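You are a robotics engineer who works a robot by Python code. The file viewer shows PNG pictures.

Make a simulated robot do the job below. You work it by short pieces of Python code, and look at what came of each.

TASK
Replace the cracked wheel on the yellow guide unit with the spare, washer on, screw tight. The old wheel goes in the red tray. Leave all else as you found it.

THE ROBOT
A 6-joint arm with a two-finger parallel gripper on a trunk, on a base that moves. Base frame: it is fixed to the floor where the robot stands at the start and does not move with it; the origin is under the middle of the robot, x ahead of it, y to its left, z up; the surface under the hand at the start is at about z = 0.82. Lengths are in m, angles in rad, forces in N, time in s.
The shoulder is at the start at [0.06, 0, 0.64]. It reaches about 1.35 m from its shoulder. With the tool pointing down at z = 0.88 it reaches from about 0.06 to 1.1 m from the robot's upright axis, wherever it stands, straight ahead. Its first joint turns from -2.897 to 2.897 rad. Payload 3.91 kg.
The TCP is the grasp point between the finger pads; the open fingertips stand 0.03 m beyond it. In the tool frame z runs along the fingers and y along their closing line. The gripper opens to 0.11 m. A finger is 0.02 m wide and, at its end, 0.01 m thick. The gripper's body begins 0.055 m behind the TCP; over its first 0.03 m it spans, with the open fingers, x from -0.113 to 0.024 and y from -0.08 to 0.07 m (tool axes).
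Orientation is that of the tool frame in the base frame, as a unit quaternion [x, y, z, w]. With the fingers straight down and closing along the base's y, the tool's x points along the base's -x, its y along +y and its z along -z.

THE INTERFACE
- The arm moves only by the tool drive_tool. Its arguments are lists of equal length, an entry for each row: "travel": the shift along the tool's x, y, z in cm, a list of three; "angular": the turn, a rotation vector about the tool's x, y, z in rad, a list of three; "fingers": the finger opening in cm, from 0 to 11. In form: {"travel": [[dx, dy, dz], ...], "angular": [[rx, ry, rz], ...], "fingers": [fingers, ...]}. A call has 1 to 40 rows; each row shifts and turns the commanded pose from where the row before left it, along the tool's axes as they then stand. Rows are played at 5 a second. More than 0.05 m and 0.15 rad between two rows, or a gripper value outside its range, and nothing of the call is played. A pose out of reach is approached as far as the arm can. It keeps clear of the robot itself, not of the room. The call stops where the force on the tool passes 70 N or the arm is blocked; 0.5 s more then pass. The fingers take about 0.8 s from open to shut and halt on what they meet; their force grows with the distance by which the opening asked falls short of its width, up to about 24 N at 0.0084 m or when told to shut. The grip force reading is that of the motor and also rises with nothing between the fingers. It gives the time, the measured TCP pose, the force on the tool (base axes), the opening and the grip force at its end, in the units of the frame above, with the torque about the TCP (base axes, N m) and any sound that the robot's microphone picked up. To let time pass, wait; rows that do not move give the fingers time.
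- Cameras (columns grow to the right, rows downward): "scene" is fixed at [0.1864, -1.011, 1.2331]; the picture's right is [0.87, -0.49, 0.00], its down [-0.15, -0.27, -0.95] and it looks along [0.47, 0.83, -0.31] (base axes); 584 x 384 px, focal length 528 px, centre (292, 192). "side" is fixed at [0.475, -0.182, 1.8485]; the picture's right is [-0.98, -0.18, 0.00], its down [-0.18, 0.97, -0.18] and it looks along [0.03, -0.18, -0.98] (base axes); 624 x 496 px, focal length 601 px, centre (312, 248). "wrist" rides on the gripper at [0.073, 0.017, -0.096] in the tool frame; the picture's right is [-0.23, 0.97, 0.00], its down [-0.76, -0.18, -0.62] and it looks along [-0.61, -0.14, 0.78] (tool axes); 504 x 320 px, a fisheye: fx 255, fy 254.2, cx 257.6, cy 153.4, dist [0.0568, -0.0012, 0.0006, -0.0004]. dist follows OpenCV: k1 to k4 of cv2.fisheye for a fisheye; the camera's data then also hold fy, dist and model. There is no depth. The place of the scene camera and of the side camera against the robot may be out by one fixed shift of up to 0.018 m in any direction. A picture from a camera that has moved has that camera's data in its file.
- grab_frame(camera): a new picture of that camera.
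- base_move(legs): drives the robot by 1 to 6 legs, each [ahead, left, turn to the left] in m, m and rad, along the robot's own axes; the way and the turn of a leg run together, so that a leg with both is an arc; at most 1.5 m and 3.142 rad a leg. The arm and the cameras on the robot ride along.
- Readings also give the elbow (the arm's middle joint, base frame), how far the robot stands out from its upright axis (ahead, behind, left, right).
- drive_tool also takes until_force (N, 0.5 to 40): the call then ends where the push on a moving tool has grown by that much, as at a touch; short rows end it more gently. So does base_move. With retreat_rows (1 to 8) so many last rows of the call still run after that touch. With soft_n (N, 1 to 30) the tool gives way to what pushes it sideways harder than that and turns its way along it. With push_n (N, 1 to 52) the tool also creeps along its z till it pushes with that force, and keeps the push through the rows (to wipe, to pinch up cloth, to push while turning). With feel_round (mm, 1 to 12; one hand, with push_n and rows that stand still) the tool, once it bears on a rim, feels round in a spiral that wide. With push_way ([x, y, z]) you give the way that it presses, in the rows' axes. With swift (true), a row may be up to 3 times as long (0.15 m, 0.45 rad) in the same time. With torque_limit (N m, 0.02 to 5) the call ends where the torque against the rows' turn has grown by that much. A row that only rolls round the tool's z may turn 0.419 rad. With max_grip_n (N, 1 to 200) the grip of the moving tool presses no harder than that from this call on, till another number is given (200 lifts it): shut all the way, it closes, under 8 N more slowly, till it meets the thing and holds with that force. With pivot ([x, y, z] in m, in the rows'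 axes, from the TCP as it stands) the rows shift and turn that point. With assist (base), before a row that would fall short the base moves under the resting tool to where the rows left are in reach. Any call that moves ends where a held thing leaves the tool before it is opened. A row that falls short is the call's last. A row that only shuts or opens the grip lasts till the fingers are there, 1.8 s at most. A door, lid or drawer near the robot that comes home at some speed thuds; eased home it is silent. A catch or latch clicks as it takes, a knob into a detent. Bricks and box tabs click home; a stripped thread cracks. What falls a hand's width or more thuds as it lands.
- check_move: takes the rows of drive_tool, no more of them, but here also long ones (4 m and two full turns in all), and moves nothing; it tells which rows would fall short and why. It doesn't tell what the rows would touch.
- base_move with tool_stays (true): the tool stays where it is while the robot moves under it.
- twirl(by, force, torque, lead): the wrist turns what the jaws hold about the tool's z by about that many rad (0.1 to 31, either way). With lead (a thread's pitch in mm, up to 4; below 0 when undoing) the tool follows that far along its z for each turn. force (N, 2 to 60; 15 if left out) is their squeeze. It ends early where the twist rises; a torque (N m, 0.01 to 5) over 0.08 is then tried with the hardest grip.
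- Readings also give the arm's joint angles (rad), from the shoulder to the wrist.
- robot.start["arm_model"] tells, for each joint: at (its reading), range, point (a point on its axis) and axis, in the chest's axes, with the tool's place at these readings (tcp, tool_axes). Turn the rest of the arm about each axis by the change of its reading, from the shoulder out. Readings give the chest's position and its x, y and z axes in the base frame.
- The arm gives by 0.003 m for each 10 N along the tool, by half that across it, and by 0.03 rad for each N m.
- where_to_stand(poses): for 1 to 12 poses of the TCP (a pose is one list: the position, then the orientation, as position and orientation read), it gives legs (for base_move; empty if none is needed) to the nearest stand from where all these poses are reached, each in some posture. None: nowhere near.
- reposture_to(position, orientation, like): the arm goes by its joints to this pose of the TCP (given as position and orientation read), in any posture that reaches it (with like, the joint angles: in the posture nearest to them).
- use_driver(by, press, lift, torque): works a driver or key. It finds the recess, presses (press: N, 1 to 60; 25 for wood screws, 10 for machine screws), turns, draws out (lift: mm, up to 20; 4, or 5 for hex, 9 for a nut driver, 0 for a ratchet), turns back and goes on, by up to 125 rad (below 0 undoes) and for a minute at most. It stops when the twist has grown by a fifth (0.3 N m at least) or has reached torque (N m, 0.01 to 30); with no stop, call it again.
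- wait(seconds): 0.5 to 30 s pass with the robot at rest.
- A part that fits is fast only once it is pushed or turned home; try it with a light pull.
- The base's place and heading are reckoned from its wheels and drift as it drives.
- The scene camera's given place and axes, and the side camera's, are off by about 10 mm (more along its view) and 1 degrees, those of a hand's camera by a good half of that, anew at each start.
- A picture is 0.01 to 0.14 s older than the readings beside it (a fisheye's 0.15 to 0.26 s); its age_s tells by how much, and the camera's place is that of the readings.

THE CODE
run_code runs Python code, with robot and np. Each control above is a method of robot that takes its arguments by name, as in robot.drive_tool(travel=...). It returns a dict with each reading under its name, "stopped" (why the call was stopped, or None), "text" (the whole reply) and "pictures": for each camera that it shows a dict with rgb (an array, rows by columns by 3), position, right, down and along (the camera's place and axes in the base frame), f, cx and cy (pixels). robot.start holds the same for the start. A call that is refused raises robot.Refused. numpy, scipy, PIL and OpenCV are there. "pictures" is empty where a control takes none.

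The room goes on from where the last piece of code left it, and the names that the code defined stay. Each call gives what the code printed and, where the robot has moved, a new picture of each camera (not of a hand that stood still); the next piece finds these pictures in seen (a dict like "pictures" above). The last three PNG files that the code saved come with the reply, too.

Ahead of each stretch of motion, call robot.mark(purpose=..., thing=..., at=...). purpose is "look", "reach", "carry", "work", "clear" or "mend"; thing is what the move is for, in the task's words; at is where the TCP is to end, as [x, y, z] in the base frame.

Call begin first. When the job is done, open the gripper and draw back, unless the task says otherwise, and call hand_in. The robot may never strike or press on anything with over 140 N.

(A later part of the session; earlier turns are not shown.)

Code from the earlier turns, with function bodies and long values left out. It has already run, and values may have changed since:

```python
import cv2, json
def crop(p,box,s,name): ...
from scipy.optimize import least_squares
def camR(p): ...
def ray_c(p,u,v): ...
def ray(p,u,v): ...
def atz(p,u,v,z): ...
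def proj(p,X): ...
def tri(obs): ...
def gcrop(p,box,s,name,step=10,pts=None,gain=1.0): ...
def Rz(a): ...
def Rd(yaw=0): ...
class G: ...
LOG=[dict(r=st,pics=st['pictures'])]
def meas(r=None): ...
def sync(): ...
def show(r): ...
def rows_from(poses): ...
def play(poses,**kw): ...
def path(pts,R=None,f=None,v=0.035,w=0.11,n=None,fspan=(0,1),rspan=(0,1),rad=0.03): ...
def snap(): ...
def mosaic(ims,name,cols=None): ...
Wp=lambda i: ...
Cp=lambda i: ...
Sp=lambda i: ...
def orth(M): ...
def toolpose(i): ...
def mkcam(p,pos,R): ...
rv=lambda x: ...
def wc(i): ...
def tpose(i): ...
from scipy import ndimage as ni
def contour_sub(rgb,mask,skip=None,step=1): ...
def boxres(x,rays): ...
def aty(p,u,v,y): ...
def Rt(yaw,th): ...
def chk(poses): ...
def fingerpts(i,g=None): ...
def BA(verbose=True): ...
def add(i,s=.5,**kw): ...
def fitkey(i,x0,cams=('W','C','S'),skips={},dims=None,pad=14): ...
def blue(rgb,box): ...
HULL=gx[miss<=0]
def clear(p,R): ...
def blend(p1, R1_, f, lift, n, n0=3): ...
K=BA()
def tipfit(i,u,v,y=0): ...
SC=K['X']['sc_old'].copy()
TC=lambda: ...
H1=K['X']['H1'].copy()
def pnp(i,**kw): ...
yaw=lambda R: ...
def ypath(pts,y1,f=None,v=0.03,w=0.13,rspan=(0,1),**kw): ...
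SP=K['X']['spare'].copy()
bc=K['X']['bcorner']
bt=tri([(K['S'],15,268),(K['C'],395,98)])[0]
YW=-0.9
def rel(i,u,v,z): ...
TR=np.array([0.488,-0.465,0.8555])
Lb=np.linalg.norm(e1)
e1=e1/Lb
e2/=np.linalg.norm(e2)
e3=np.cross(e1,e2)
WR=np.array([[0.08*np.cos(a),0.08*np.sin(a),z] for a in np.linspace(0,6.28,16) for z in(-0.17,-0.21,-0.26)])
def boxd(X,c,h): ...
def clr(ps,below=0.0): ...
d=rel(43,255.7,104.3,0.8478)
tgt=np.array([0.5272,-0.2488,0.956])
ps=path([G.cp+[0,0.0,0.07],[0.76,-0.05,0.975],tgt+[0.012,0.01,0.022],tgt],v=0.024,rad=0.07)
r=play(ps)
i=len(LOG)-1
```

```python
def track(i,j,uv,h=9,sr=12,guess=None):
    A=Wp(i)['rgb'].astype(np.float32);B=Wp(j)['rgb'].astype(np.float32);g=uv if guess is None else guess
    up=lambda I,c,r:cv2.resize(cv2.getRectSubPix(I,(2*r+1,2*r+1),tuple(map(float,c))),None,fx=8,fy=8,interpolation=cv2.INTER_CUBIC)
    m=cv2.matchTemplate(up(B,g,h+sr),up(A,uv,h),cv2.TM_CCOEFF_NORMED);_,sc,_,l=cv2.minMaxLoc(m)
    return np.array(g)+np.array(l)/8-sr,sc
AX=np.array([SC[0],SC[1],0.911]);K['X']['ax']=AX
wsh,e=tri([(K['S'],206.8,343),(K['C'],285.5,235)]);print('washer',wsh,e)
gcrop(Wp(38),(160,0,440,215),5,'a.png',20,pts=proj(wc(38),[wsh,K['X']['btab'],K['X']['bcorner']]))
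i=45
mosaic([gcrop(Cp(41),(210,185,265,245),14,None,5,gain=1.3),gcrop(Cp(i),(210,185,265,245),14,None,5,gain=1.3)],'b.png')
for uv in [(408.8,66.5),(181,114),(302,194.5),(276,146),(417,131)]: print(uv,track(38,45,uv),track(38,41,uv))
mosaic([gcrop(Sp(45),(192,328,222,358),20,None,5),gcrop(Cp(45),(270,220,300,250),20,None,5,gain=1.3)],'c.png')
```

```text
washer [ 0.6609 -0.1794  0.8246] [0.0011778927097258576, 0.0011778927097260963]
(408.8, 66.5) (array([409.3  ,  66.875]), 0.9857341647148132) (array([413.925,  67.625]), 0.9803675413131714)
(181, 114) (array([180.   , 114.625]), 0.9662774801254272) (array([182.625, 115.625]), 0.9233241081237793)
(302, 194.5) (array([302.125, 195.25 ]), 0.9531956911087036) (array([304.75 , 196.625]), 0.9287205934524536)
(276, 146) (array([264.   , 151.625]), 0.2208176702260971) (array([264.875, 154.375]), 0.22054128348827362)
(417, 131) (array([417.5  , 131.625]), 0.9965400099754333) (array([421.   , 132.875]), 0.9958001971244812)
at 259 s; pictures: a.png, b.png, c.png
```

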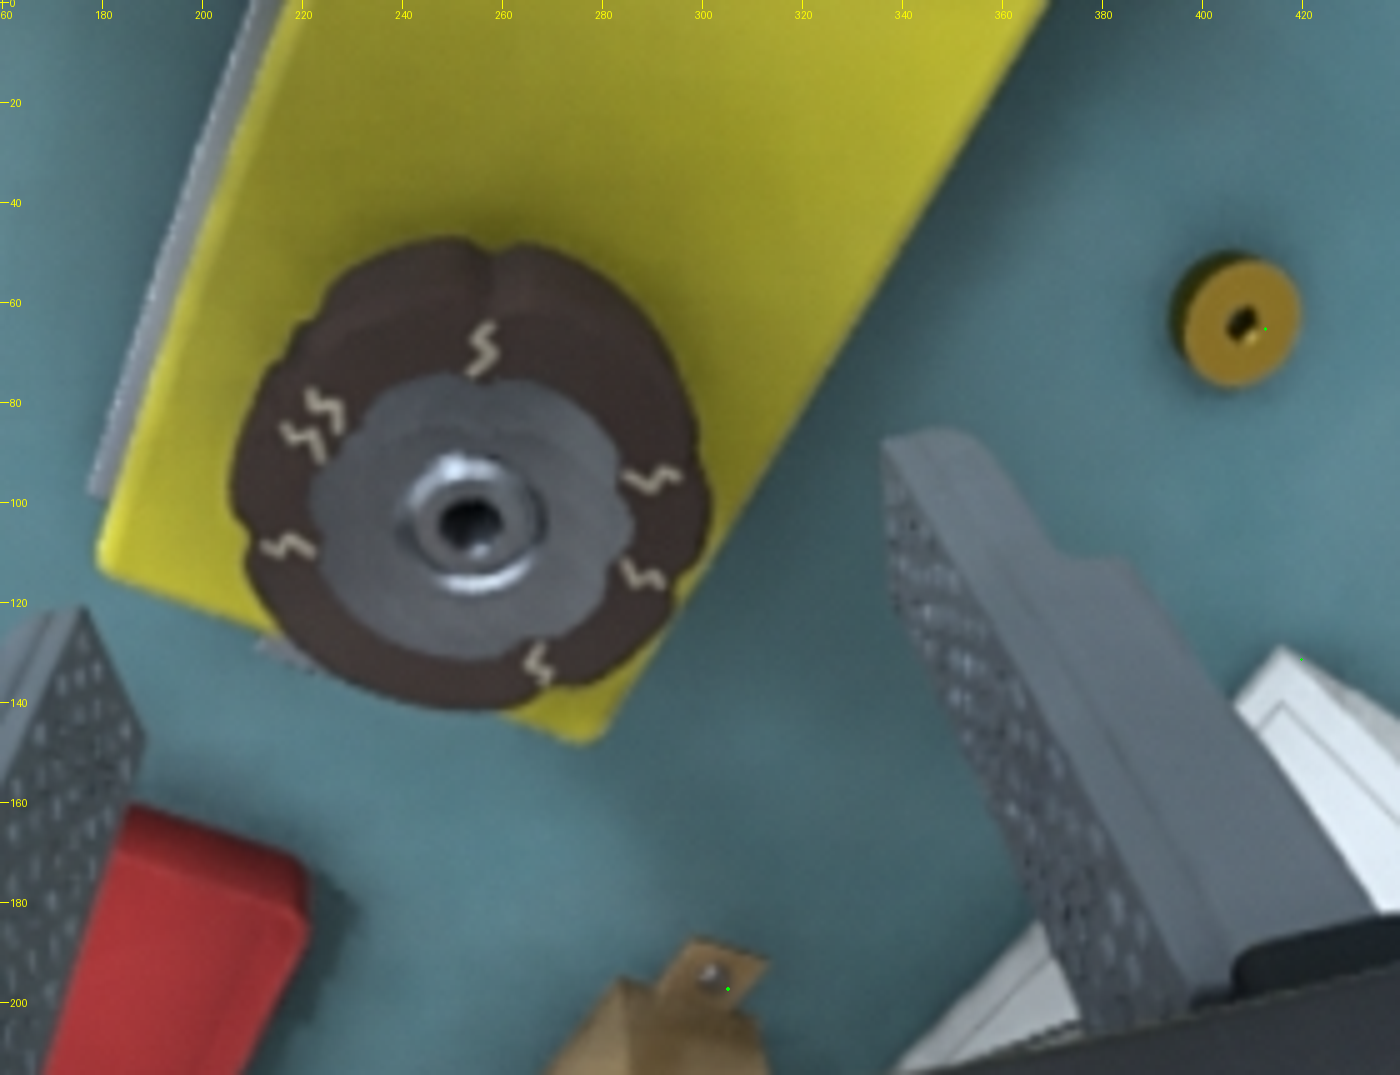

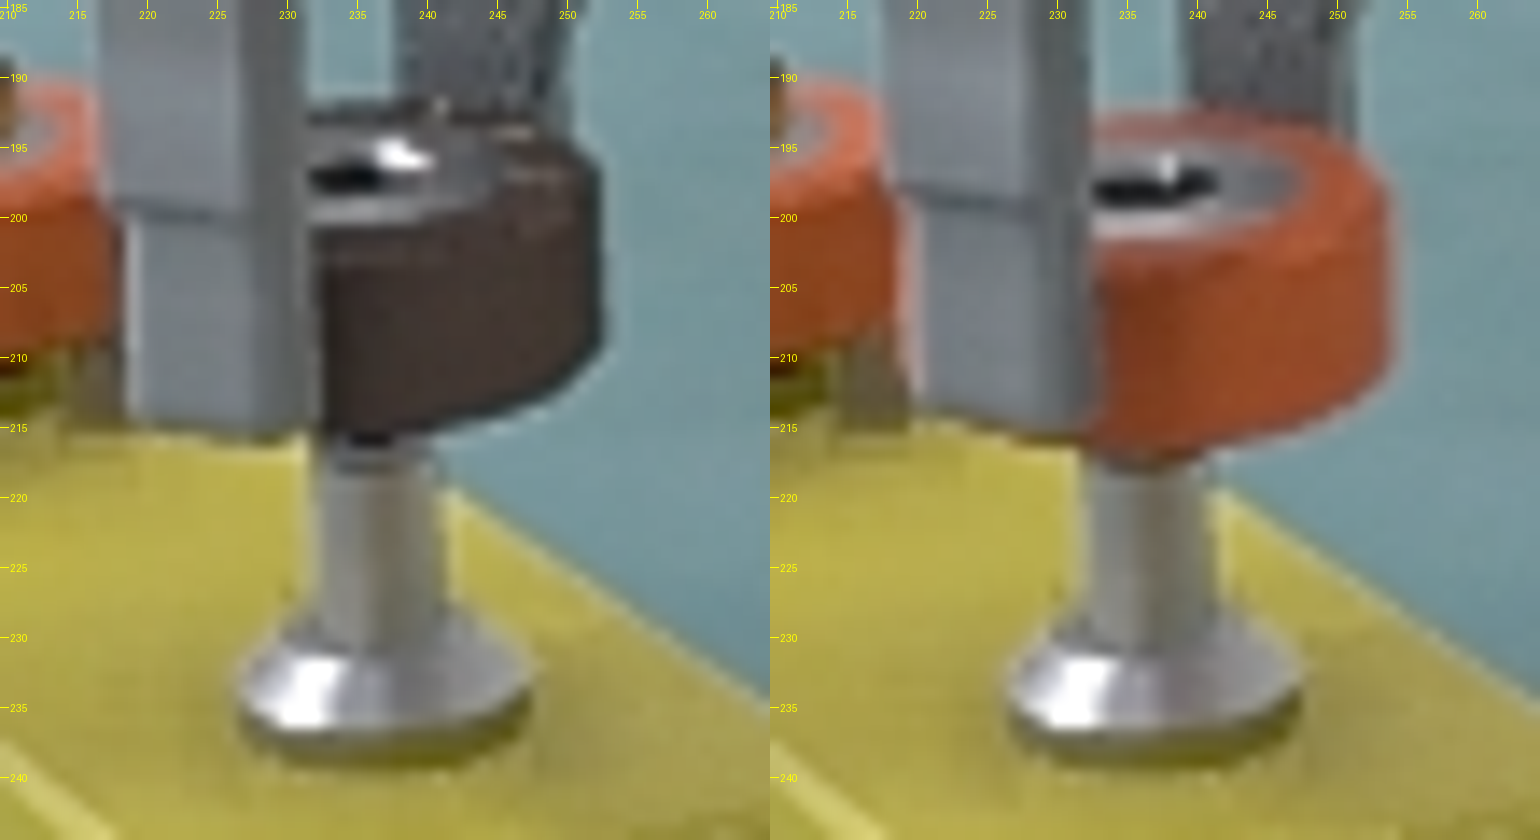

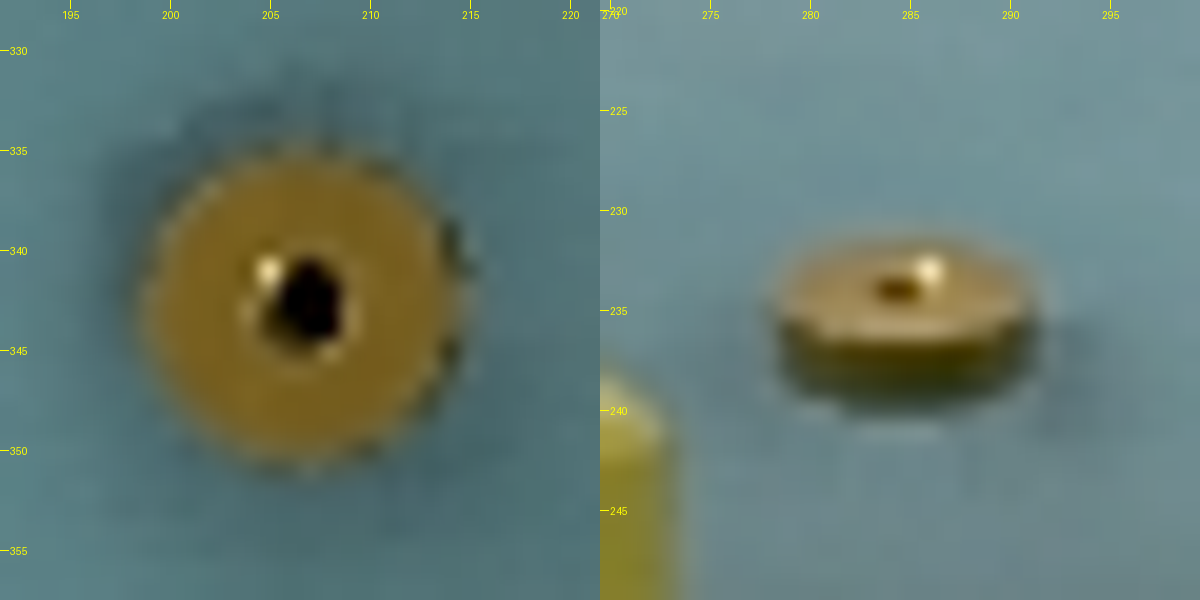

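```python
p,R=tpose(45);wt=atz(TC(),257.3,138.5,0.0123);print('wheel in tool',wt)
d=rel(45,253.3,105.7,0.911+(p[2]-tpose(38)[0][2]-0.0008))-R@np.r_[wt[:2],0];print(d)
d*=0.8
r=play(path([G.cp+[d[0],d[1],-0.004],G.cp+[d[0],d[1],-0.036]],v=0.0035,rad=.001),until_force=5);snap()
i=len(LOG)-1
mosaic([gcrop(Wp(i),(185,55,330,195),6,None,10,gain=1.2),gcrop(Cp(i),(210,185,265,245),14,None,5,gain=1.3)],'b.png')
```

```text
wheel in tool [-0.0003  0.0003  0.0123]
[-0.002 -0.001  0.   ]
t 261.1 pos [ 0.526  -0.2499  0.9473] rot [ 0.0021  0.     -0.8951] F [0.2, -0.4, -0.8] T [0.0, -0.01, -0.01] gap 0.0584 grip 24.0 stopped stopped in row 6: the force on the tool changed by as much as was asked; the commanded pose now lies on the row's line, as far along as the tool got {'joint angles': [0.492, -0.106, 0.0, 1.909, 0.002, 1.337, 0.405], "joints allow a turn about the tool's z of": [2.443, -3.316], 'stopped in row 6': "the force on the tool changed by as much as was asked; the commanded pose now lies on the row's line, as far along as the tool got"}
log 46
at 261 s; pictures: scene, wrist, side, b.png
```

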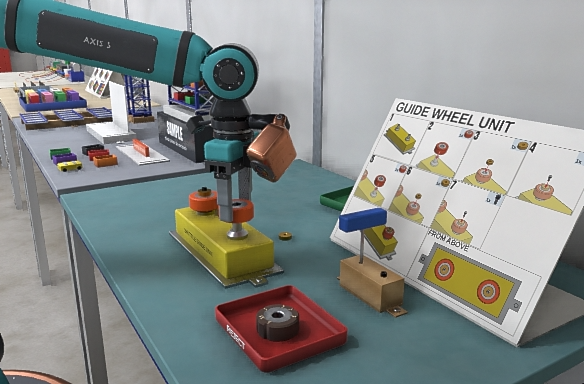

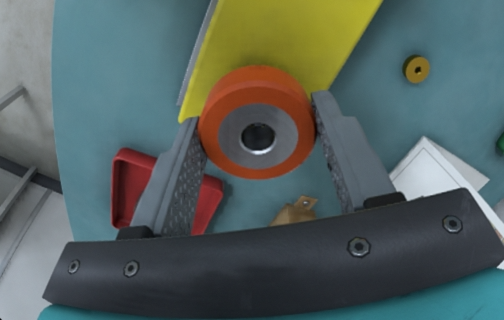

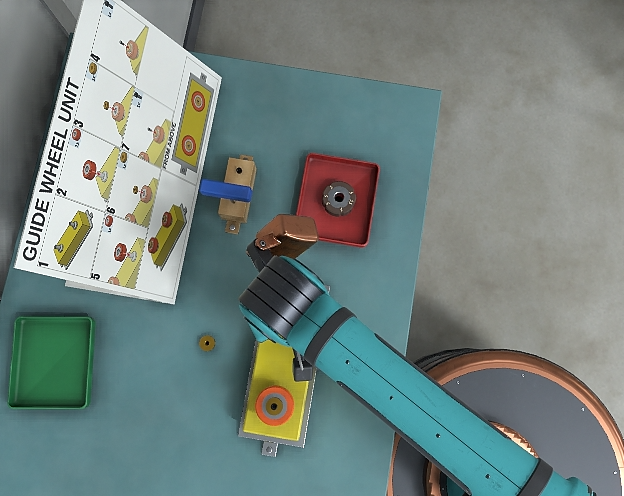

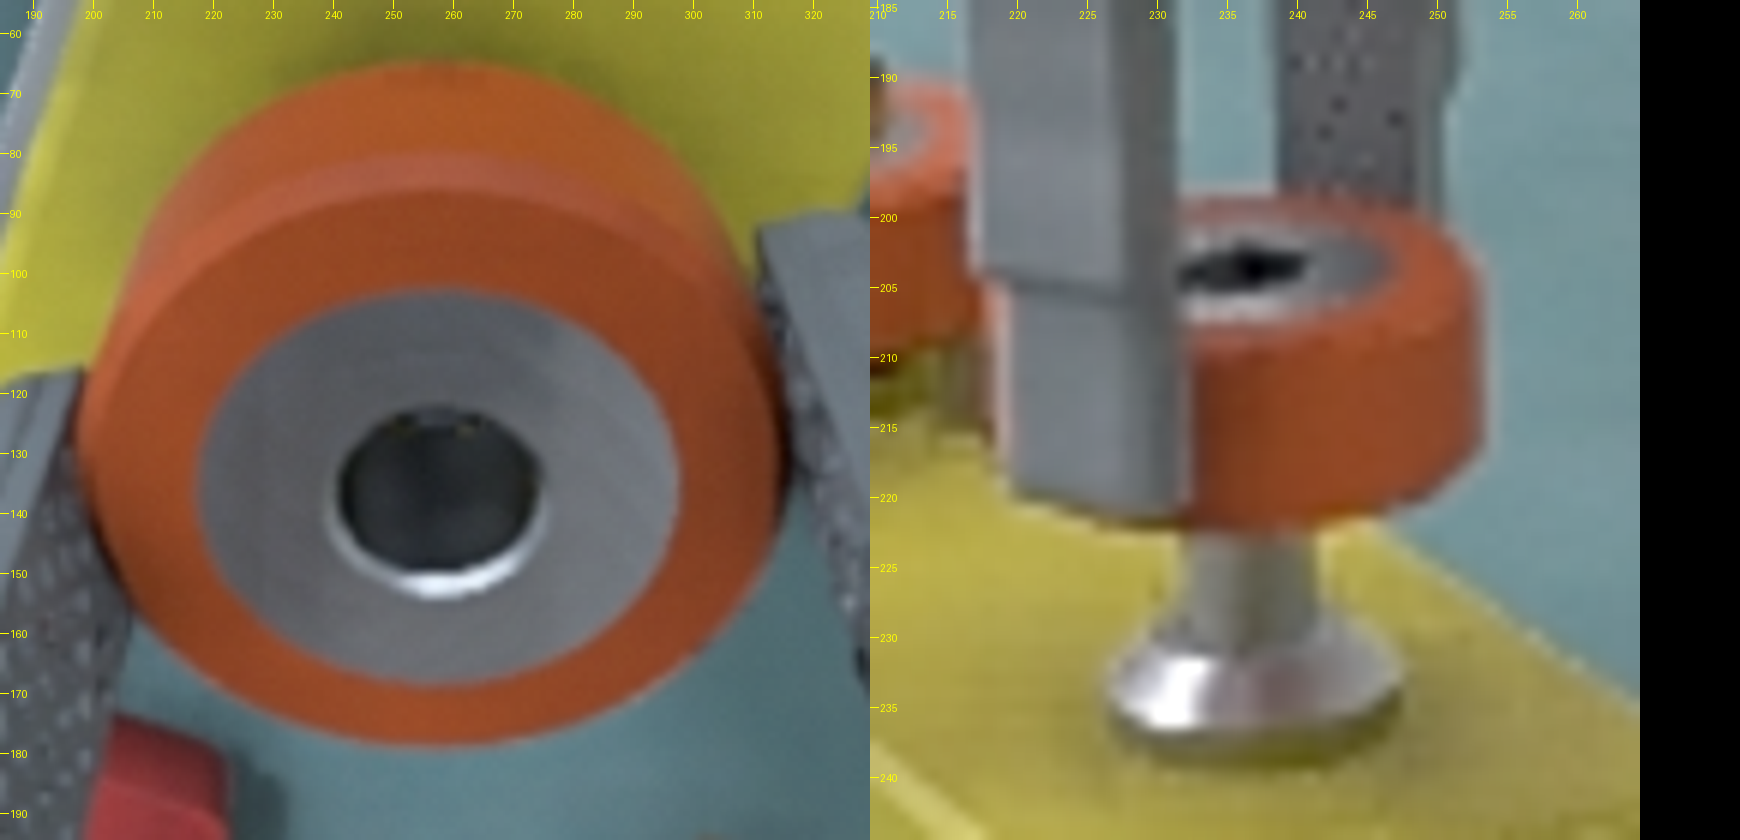

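```python
K['X']['wsh'],e=tri([(K['S'],206.3,342.7),(K['C'],284.7,233.9)]);print(K['X']['wsh'],e)
pnp(38,ax=(253.7,105),wsh=(408.1,64.6),btab=(301.7,194.7),bcorner=(416,128.8))
L38={'l1':((408.1,64.6),0.828),'l2':((181,114),0.874),'l3':((301.7,194.7),0.8235),'l4':((417,131),0.825),'l5':((178,98),0.822)}
for n,(uv,z) in L38.items(): K['X'][n]=atz(wc(38),*uv,z)
def loc(j,ref=38,L=None,thr=0.8):
    kw={}
    for n,(uv,z) in (L or L38).items():
        g=proj(wc(j),K['X'][n]);q,sc=track(ref,j,uv,h=8,sr=7,guess=g)
        if sc>thr: kw[n]=q
    print({k:v.round(1) for k,v in kw.items()});return pnp(j,**kw)
for j in (40,41,45,46):
    p,R=loc(j);print(j,'bore bottom - axle',p+R@np.r_[wt[:2],0.0363]-AX)
```

```text
[ 0.6603 -0.1792  0.8272] [9.421973037790995e-05, 9.42197303778362e-05]
pnp [ 0.0016  0.0012  0.0014 -0.0098 -0.0073 -0.0011] res 1.1051281223964793 pose [ 0.5287 -0.2476  0.957 ] [ 0.0094 -0.0107 -0.8949]
{'l1': array([431.9,  80.8]), 'l2': array([169.5, 141.2]), 'l4': array([435.1, 151.2]), 'l5': array([169.3, 118. ])}
pnp [ 0.0019  0.0002 -0.0018 -0.0006  0.001   0.0007] res 1.1076626793068272 pose [ 0.5281 -0.2485  0.9199] [ 0.0063 -0.0036 -0.896 ]
40 bore bottom - axle [ 0.0008 -0.0005 -0.0274]
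{'l1': array([413.3,  65.8]), 'l2': array([182.5, 115.8]), 'l3': array([304.5, 196.8]), 'l4': array([421. , 132.9]), 'l5': array([179.8,  99.5])}
pnp [ 0.0013  0.0002 -0.0019 -0.0002  0.0003  0.0039] res 1.019028055117019 pose [ 0.5272 -0.2485  0.9545] [ 0.0053 -0.0037 -0.8982]
41 bore bottom - axle [-0.     -0.0005  0.0072]
{'l1': array([408.6,  64.9]), 'l2': array([180. , 114.7]), 'l3': array([301.9, 195.4]), 'l4': array([417.5, 131.6]), 'l5': array([177.2,  98.7])}
pnp [ 0.0014  0.0012 -0.0005 -0.0077 -0.0014  0.0003] res 0.5908914180758984 pose [ 0.5297 -0.2476  0.9564] [ 0.0079 -0.004  -0.8967]
45 bore bottom - axle [0.0026 0.0005 0.0091]
{'l1': array([417.3,  70. ]), 'l2': array([179.4, 120.8]), 'l3': array([305.2, 202.5]), 'l4': array([424.5, 137.6]), 'l5': array([177.4, 104.2])}
pnp [ 0.0015  0.0005 -0.0015 -0.0024  0.0017 -0.0006] res 0.9693699620555094 pose [ 0.5278 -0.2486  0.9459] [ 0.0055  0.0009 -0.8964]
46 bore bottom - axle [ 0.0005 -0.0005 -0.0014]
at 261 s; pictures: none, as the robot has not moved
```

```python
robot.mark(purpose='work',thing='spare wheel',at=[SC[0],SC[1],0.922])
r=robot.drive_tool(travel=[[0,0,0]]*3,angular=[[0,0,0]]*3,fingers=[0]*3,push_n=8,feel_round=3);G.last=r;sync();print(r['text']);snap()
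i=len(LOG)-1
mosaic([gcrop(Wp(i),(185,55,330,195),6,None,10,gain=1.2),gcrop(Cp(i),(210,185,265,245),14,None,5,gain=1.3)],'b.png')
```

```text
time_s: 267.9
position: [0.5269, -0.2485, 0.9243]
orientation: [0.433, 0.901, 0.001, 0.002]
force: [4.9, -0.9, -1.8]
mean force: [-0.26, 1.14, 3.94]
torque: [-0.01, -0.05, -0.01]
finger_gap: 0.0584
grip_force: 23.4
joint angles: [0.49, -0.103, 0.0, 1.948, 0.002, 1.29, 0.407]
elbow: [0.0452, 0.007, 1.2319]
joints allow a turn about the tool's z of: [2.443, -3.316]
the tool went since the first touch: [-0.0004, 0.0004, 0.0]
robot x, y, heading: [-0.0015, 0.0004, 0.003]
stands out: [0.597, 0.305, 0.305, 0.383]
chest position: [0.0614, -0.0009, 0.638]
chest axes: [[1.0, 0.0001, -0.0028], [-0.0001, 1.0, 0.0009], [0.0028, -0.0009, 1.0]]
stopped in row 3: it sank and bears again, or is held from two sides; the commanded pose is now the measured one
log 47
at 268 s; pictures: scene, wrist, side, b.png
```

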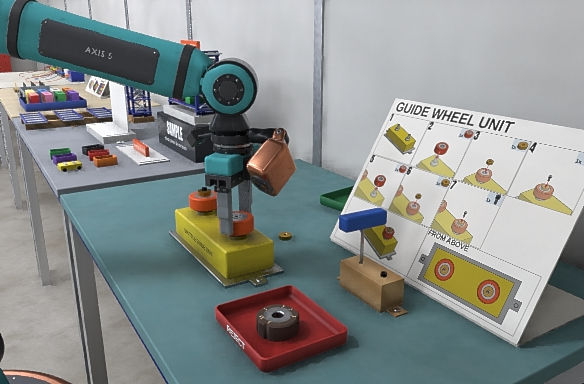

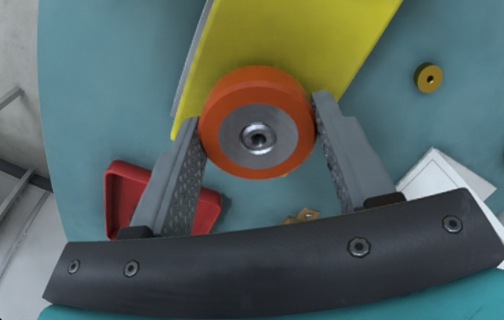

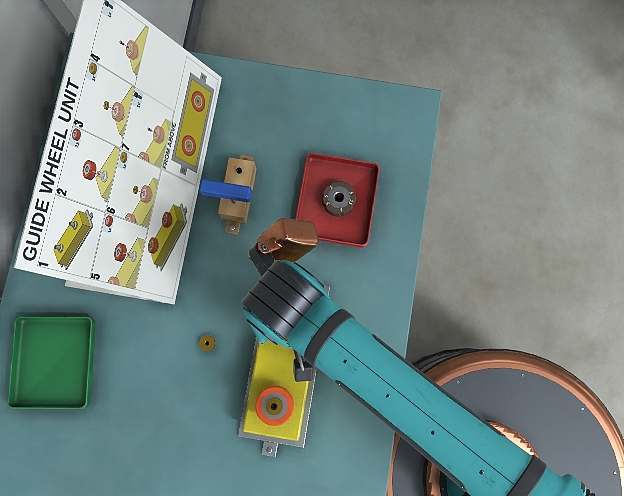

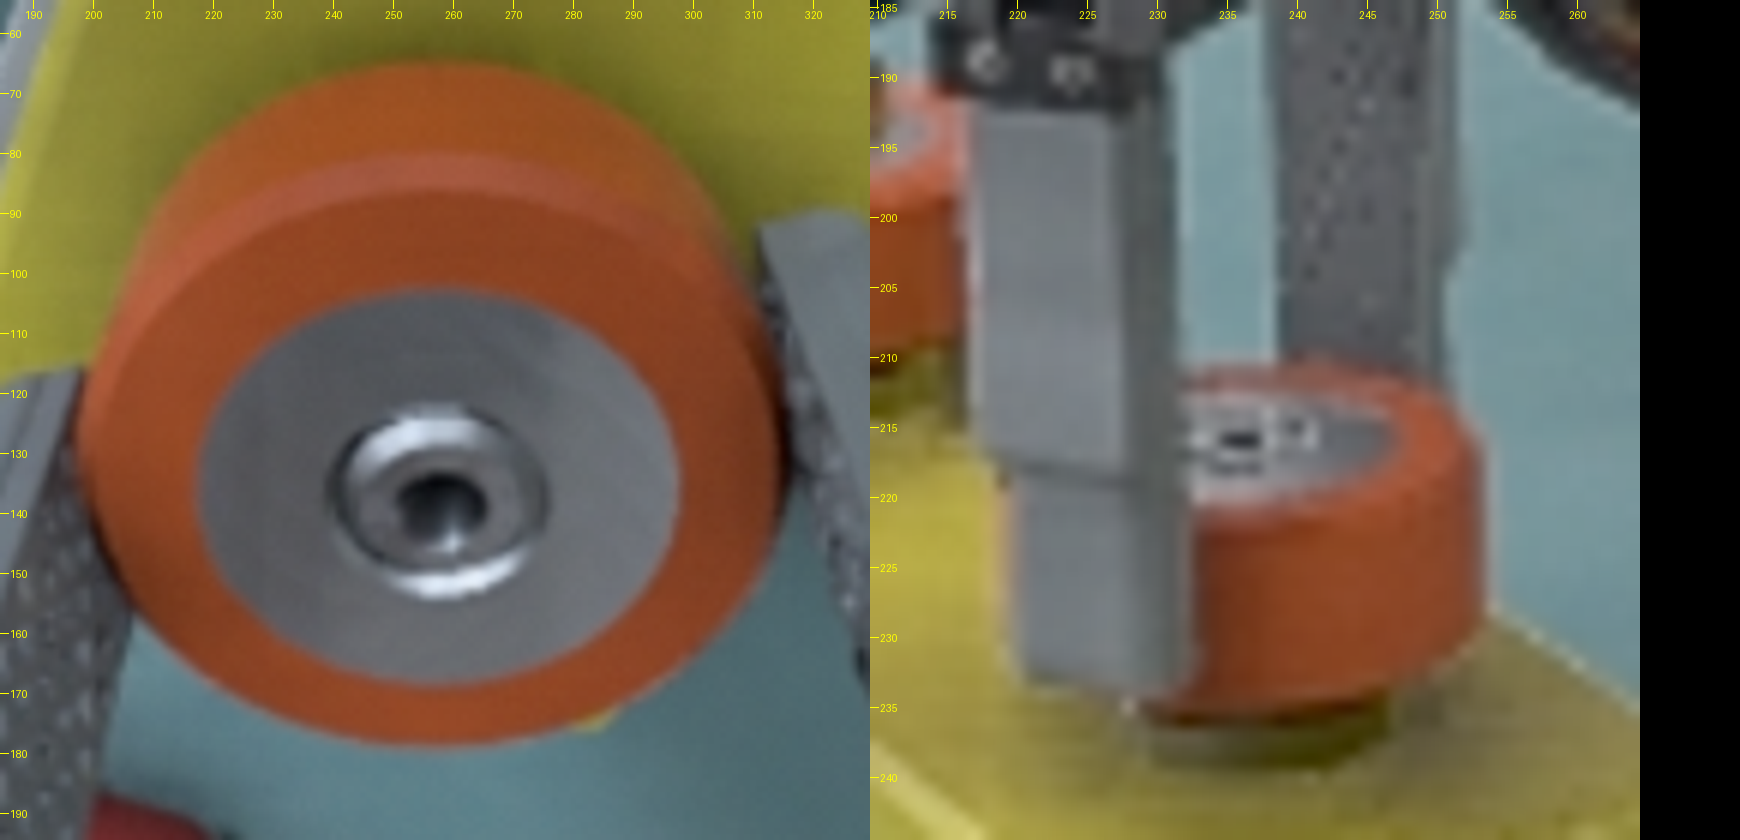

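```python
G.cp,G.cR=toolpose(47);G.f=0
robot.mark(purpose='clear',thing='spare wheel',at=(G.cp+[0,0,.05]).tolist())
r=play([(G.cp,G.cR,6.2),(G.cp,G.cR,7.4)])
robot.mark(purpose='reach',thing='washer',at=[0.6603,-0.1792,0.851])
tgt=np.array([0.6603,-0.1792,0.872])
r=play(path([G.cp+[0,0,0.055],tgt+[0,0,0.10],tgt],R=Rd(YW),f=4,fspan=(0.3,.85),rad=0.04,v=0.03));snap()
i=len(LOG)-1
mosaic([gcrop(Wp(i),(215,65,305,145),10,None,10,gain=1.5,pts=proj(wc(i),K['X']['wsh'])),gcrop(Cp(i),(215,200,260,240),18,None,5,gain=1.3)],'b.png')
```

```text
t 269.1 pos [ 0.527  -0.2488  0.9243] rot [ 0.      0.     -0.8978] F [-0.6, 0.0, -0.2] T [0.02, 0.03, 0.02] gap 0.0743 grip 0.0 stopped None {'mean force': [-0.05, 0.06, -0.58], 'joint angles': [0.49, -0.099, 0.0, 1.944, 0.002, 1.293, 0.405], "joints allow a turn about the tool's z of": [2.443, -3.316]}
t 272.0 pos [ 0.659  -0.1782  0.8712] rot [-0.0021  0.0041 -0.8978] F [0.1, 0.5, 0.2] T [-0.01, 0.02, 0.02] gap 0.0402 grip 0.0 stopped None {'joint angles': [0.29, 0.08, 0.0, 1.848, 0.0, 1.213, 0.607], "joints allow a turn about the tool's z of": [2.269, -3.491]}
log 48
at 272 s; pictures: scene, wrist, side, b.png
```

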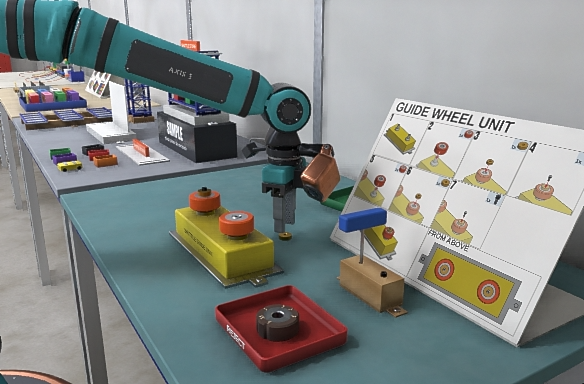

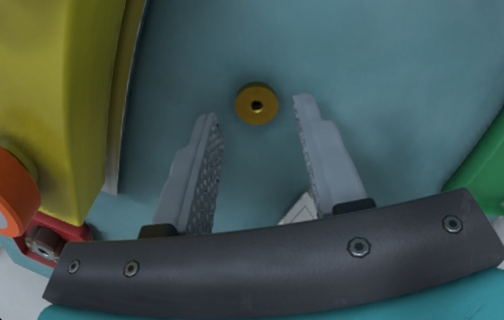

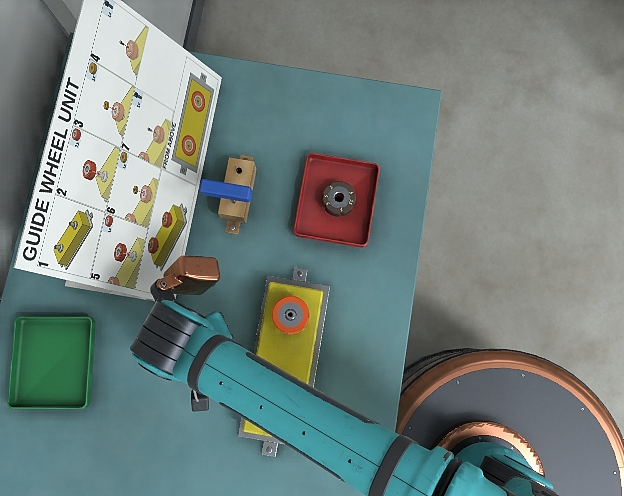

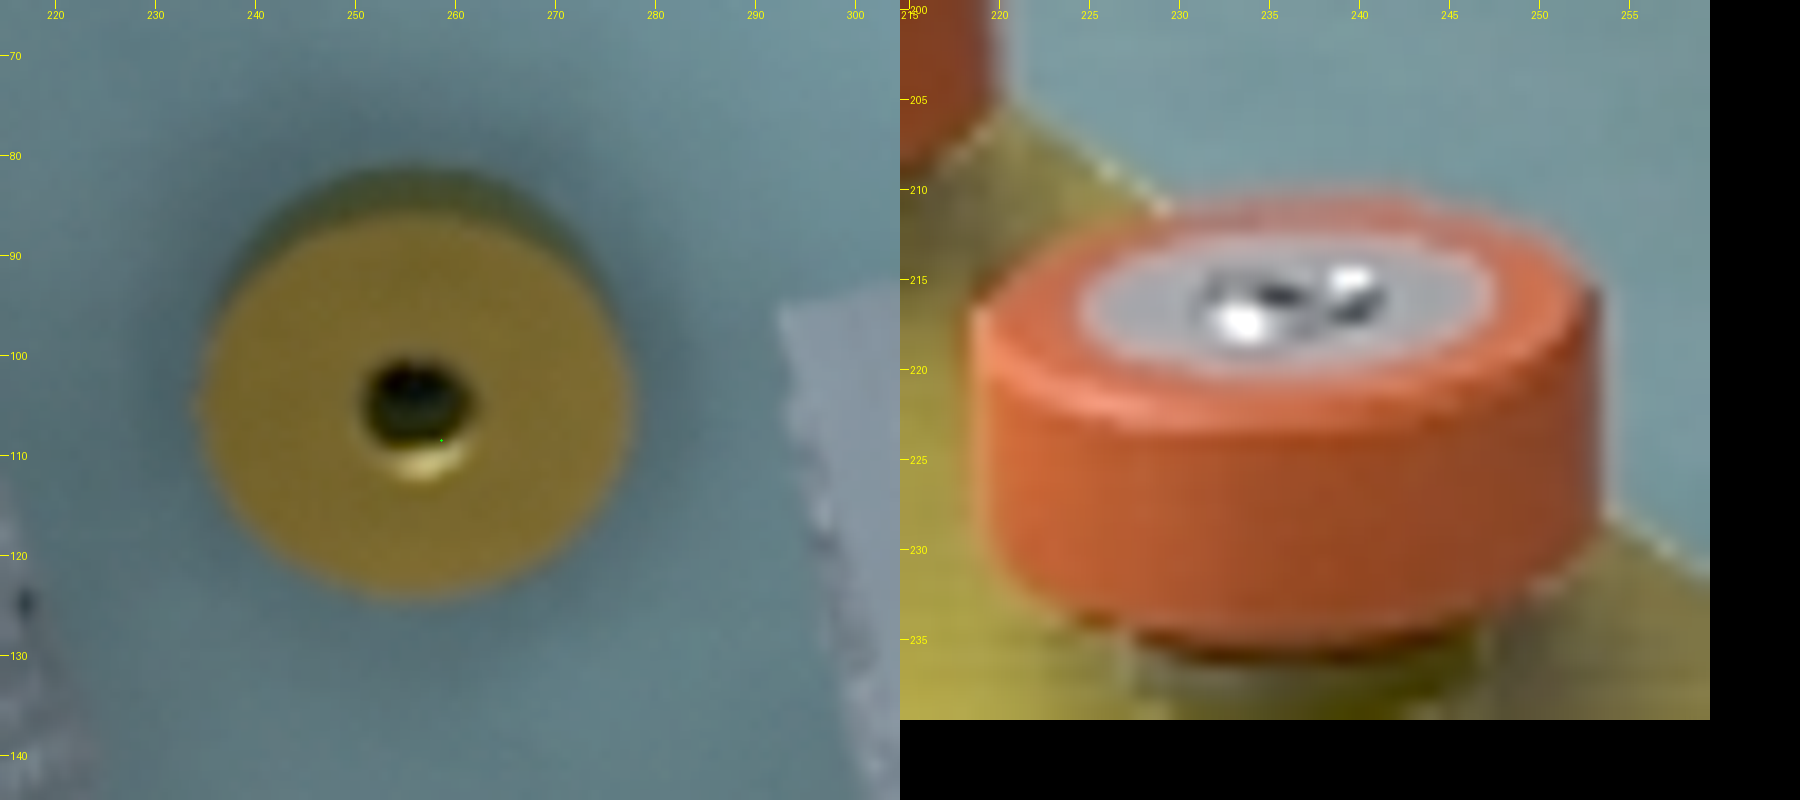

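```python
d=rel(48,256.1,106,0.8272);print(d)
r=play(path([G.cp+[d[0],d[1],-0.008],G.cp+[d[0],d[1],-0.0195]],v=0.008))
r=play([(G.cp,G.cR,3.0),(G.cp,G.cR,0),(G.cp,G.cR,0)],max_grip_n=15);snap()
assert 0.022<r['finger_gap']<0.028
robot.mark(purpose='carry',thing='washer',at=[SC[0],SC[1],0.943])
tgt=np.array([0.5272,-0.2492,0.9485])
r=play(path([G.cp+[0,0,0.12],tgt+[0.002,0.001,0.025],tgt],v=0.02,rad=0.04));snap()
i=len(LOG)-1
def ringpts(i,cam,c,rad,fn,angs=np.arange(0,360,5),span=0.003,thr=8):
    a=ni.gaussian_filter(fn(Wp(i)['rgb'].astype(float)),.7);out=[]
    rs=np.linspace(rad-span,rad+span,61)
    for t in np.radians(angs):
        uv=proj(cam,c+np.outer(rs,[np.cos(t),np.sin(t),0]));pr=ni.map_coordinates(a,[uv[:,1],uv[:,0]],order=3)
        g=np.gradient(pr)/np.linalg.norm(np.gradient(uv,axis=0),axis=1);j=g.argmax()
        if g[j]>thr and 3<j<57: out.append(uv[j])
    return np.array(out)
def circ(cam,uv,z):
    X=np.array([atz(cam,*q,z)[:2] for q in uv])
    s=least_squares(lambda x:(np.linalg.norm(X-x[:2],axis=1)-x[2])*1000,[*X.mean(0),X.std()],loss='cauchy',f_scale=.2,x_scale=.001)
    return s.x,len(X),np.median(np.abs(s.fun)).round(2)
orange=lambda a:a[...,0]-a[...,1]
for j,z in ((47,0.0123),(i,0.0365)):
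    uv=ringpts(j,TC(),np.array([0,0,z]),0.0195,orange,span=.004);print(j,circ(TC(),uv,z))
gcrop(Wp(i),(205,60,310,160),10,'a.png',10,gain=1.3,pts=uv)
gcrop(Cp(i),(215,195,260,240),18,'b.png',5,gain=1.3)
```

```text
[-0.0002 -0.0002  0.    ]
t 273.4 pos [ 0.6586 -0.1794  0.8515] rot [-0.0021  0.0041 -0.8978] F [0.4, 0.4, -0.5] T [-0.01, -0.03, -0.02] gap 0.0402 grip 0.0 stopped None {'joint angles': [0.29, 0.091, 0.0, 1.873, 0.0, 1.178, 0.607], "joints allow a turn about the tool's z of": [2.269, -3.491]}
t 274.6 pos [ 0.6583 -0.1797  0.8516] rot [ 0.      0.0021 -0.8978] F [-0.2, -0.3, 0.6] T [0.01, 0.01, -0.01] gap 0.0252 grip 14.0 stopped None {'mean force': [0.03, 0.03, 0.62], 'joint angles': [0.291, 0.089, 0.0, 1.874, 0.0, 1.176, 0.606], "joints allow a turn about the tool's z of": [2.269, -3.491]}
log 49
t 278.4 pos [ 0.5273 -0.249   0.9477] rot [-0.0021  0.0041 -0.8978] F [-0.9, 1.2, -1.1] T [0.02, 0.0, -0.01] gap 0.0252 grip 13.8 stopped None {'joint angles': [0.49, -0.105, 0.0, 1.906, 0.0, 1.34, 0.405], "joints allow a turn about the tool's z of": [2.443, -3.316]}
log 50
47 (array([-0.0004,  0.0003,  0.0192]), 72, np.float64(0.05))
50 (array([-0.0017,  0.0006,  0.0209]), 41, np.float64(0.26))
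at 278 s; pictures: scene, wrist, side, a.png, b.png
```

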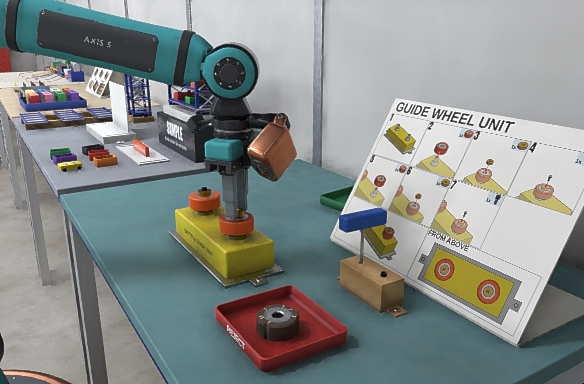

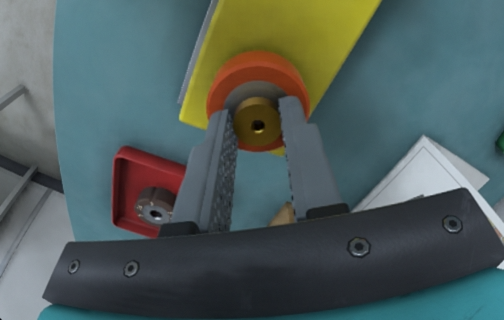

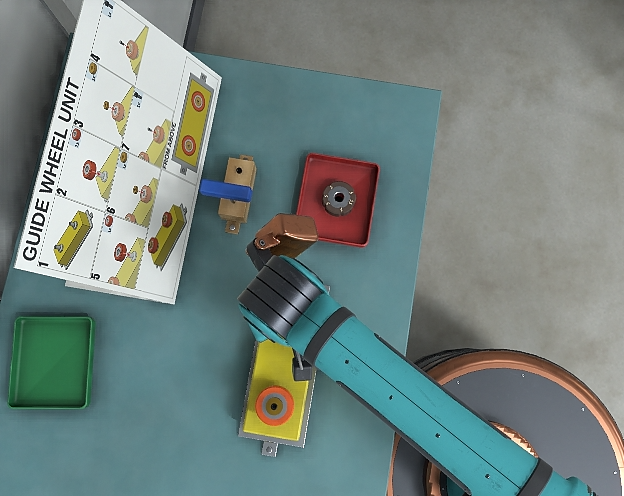

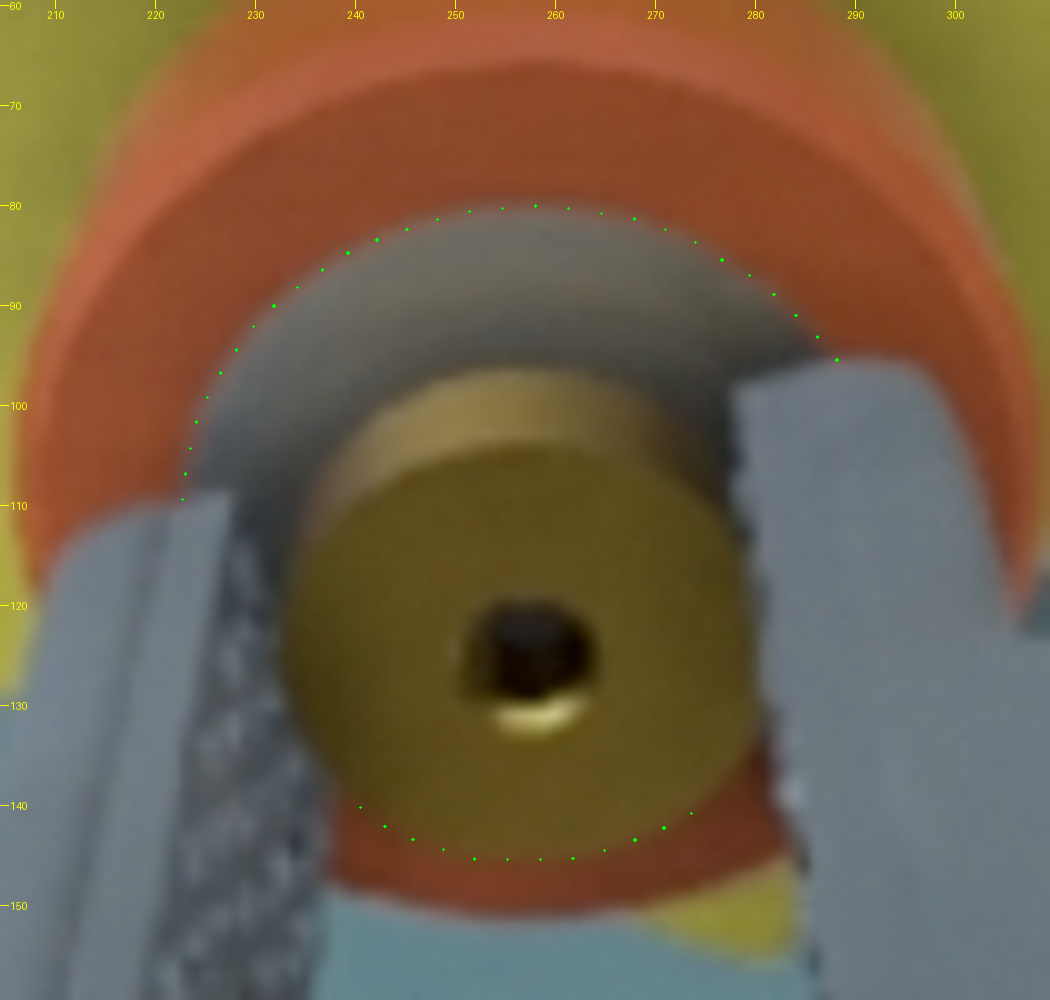

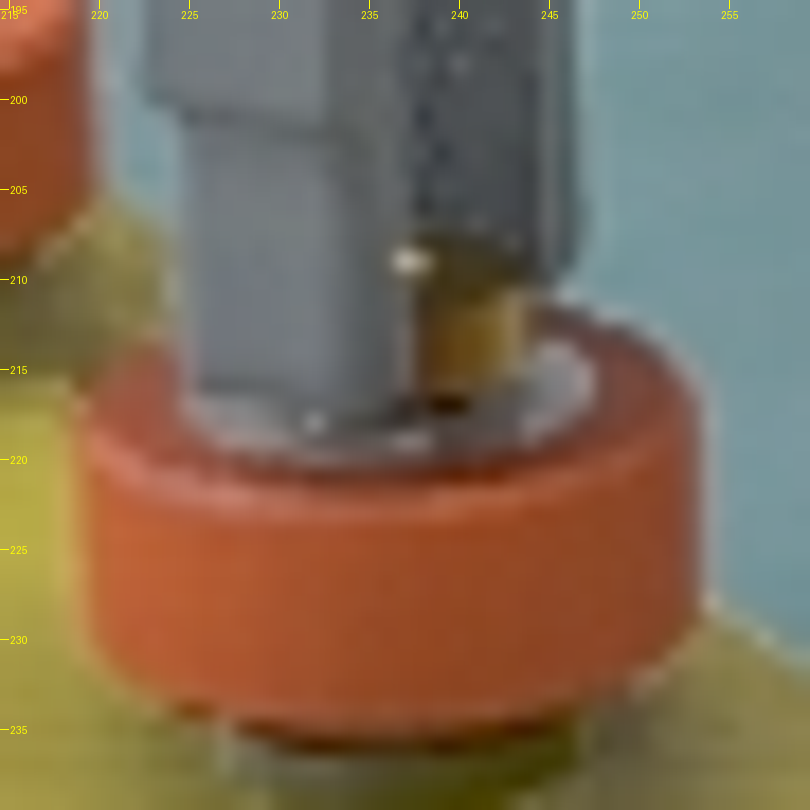

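```python
def circ_r(cam,uv,z,rad):
    X=np.array([atz(cam,*q,z)[:2] for q in uv])
    s=least_squares(lambda x:(np.linalg.norm(X-x[:2],axis=1)-rad)*1000,[0,0],loss='cauchy',f_scale=.2,x_scale=.001);return s.x,np.median(np.abs(s.fun)).round(2)
uv=uv[uv[:,1]<115]
for z in (0.035,0.036,0.037): print(z,circ_r(TC(),uv,z,0.0192),circ(TC(),uv,z))
wt=atz(TC(),256.8,126.2,0.0235);print(wt)
p,R=tpose(50);hb=circ_r(TC(),uv,0.0355,0.0192)[0];d=R@np.r_[hb-wt[:2],0];print(d)
r=play(path([G.cp+[d[0],d[1],-0.001],G.cp+[d[0],d[1],-0.0065]],v=0.0015,rad=.0003),until_force=2.5);snap()
i=len(LOG)-1
uv=ringpts(i,TC(),np.array([0,0,0.0315]),0.0192,orange,span=.004);uv=uv[uv[:,1]<115];print(circ_r(TC(),uv,0.0315,0.0192),circ(TC(),uv,0.0315))
gcrop(Wp(i),(205,60,310,160),10,'a.png',10,gain=1.3,pts=uv)
gcrop(Cp(i),(215,195,260,240),18,'b.png',5,gain=1.3)
```

```text
0.035 (array([0.0008, 0.0008]), np.float64(0.05)) (array([0.0009, 0.0008, 0.0191]), 29, np.float64(0.05))
0.036 (array([0.0004, 0.0006]), np.float64(0.05)) (array([0.0003, 0.0006, 0.0193]), 29, np.float64(0.05))
0.037 (array([0.    , 0.0005]), np.float64(0.06)) (array([-0.0002,  0.0005,  0.0194]), 29, np.float64(0.05))
[-0.0004 -0.      0.0235]
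[-0.0001  0.0013  0.    ]
t 280.2 pos [ 0.5277 -0.2474  0.9429] rot [-0.0021  0.0041 -0.8978] F [-0.2, 0.0, 0.4] T [0.03, 0.0, 0.02] gap 0.0252 grip 13.8 stopped stopped in row 6: the force on the tool changed by as much as was asked; the commanded pose now lies on the row's line, as far along as the tool got {'joint angles': [0.489, -0.105, 0.0, 1.911, 0.0, 1.335, 0.408], "joints allow a turn about the tool's z of": [2.443, -3.316], 'stopped in row 6': "the force on the tool changed by as much as was asked; the commanded pose now lies on the row's line, as far along as the tool got"}
log 51
(array([-0.0002, -0.    ]), np.float64(0.03)) (array([ 0.0001, -0.    ,  0.019 ]), 27, np.float64(0.02))
at 280 s; pictures: scene, wrist, side, a.png, b.png
```

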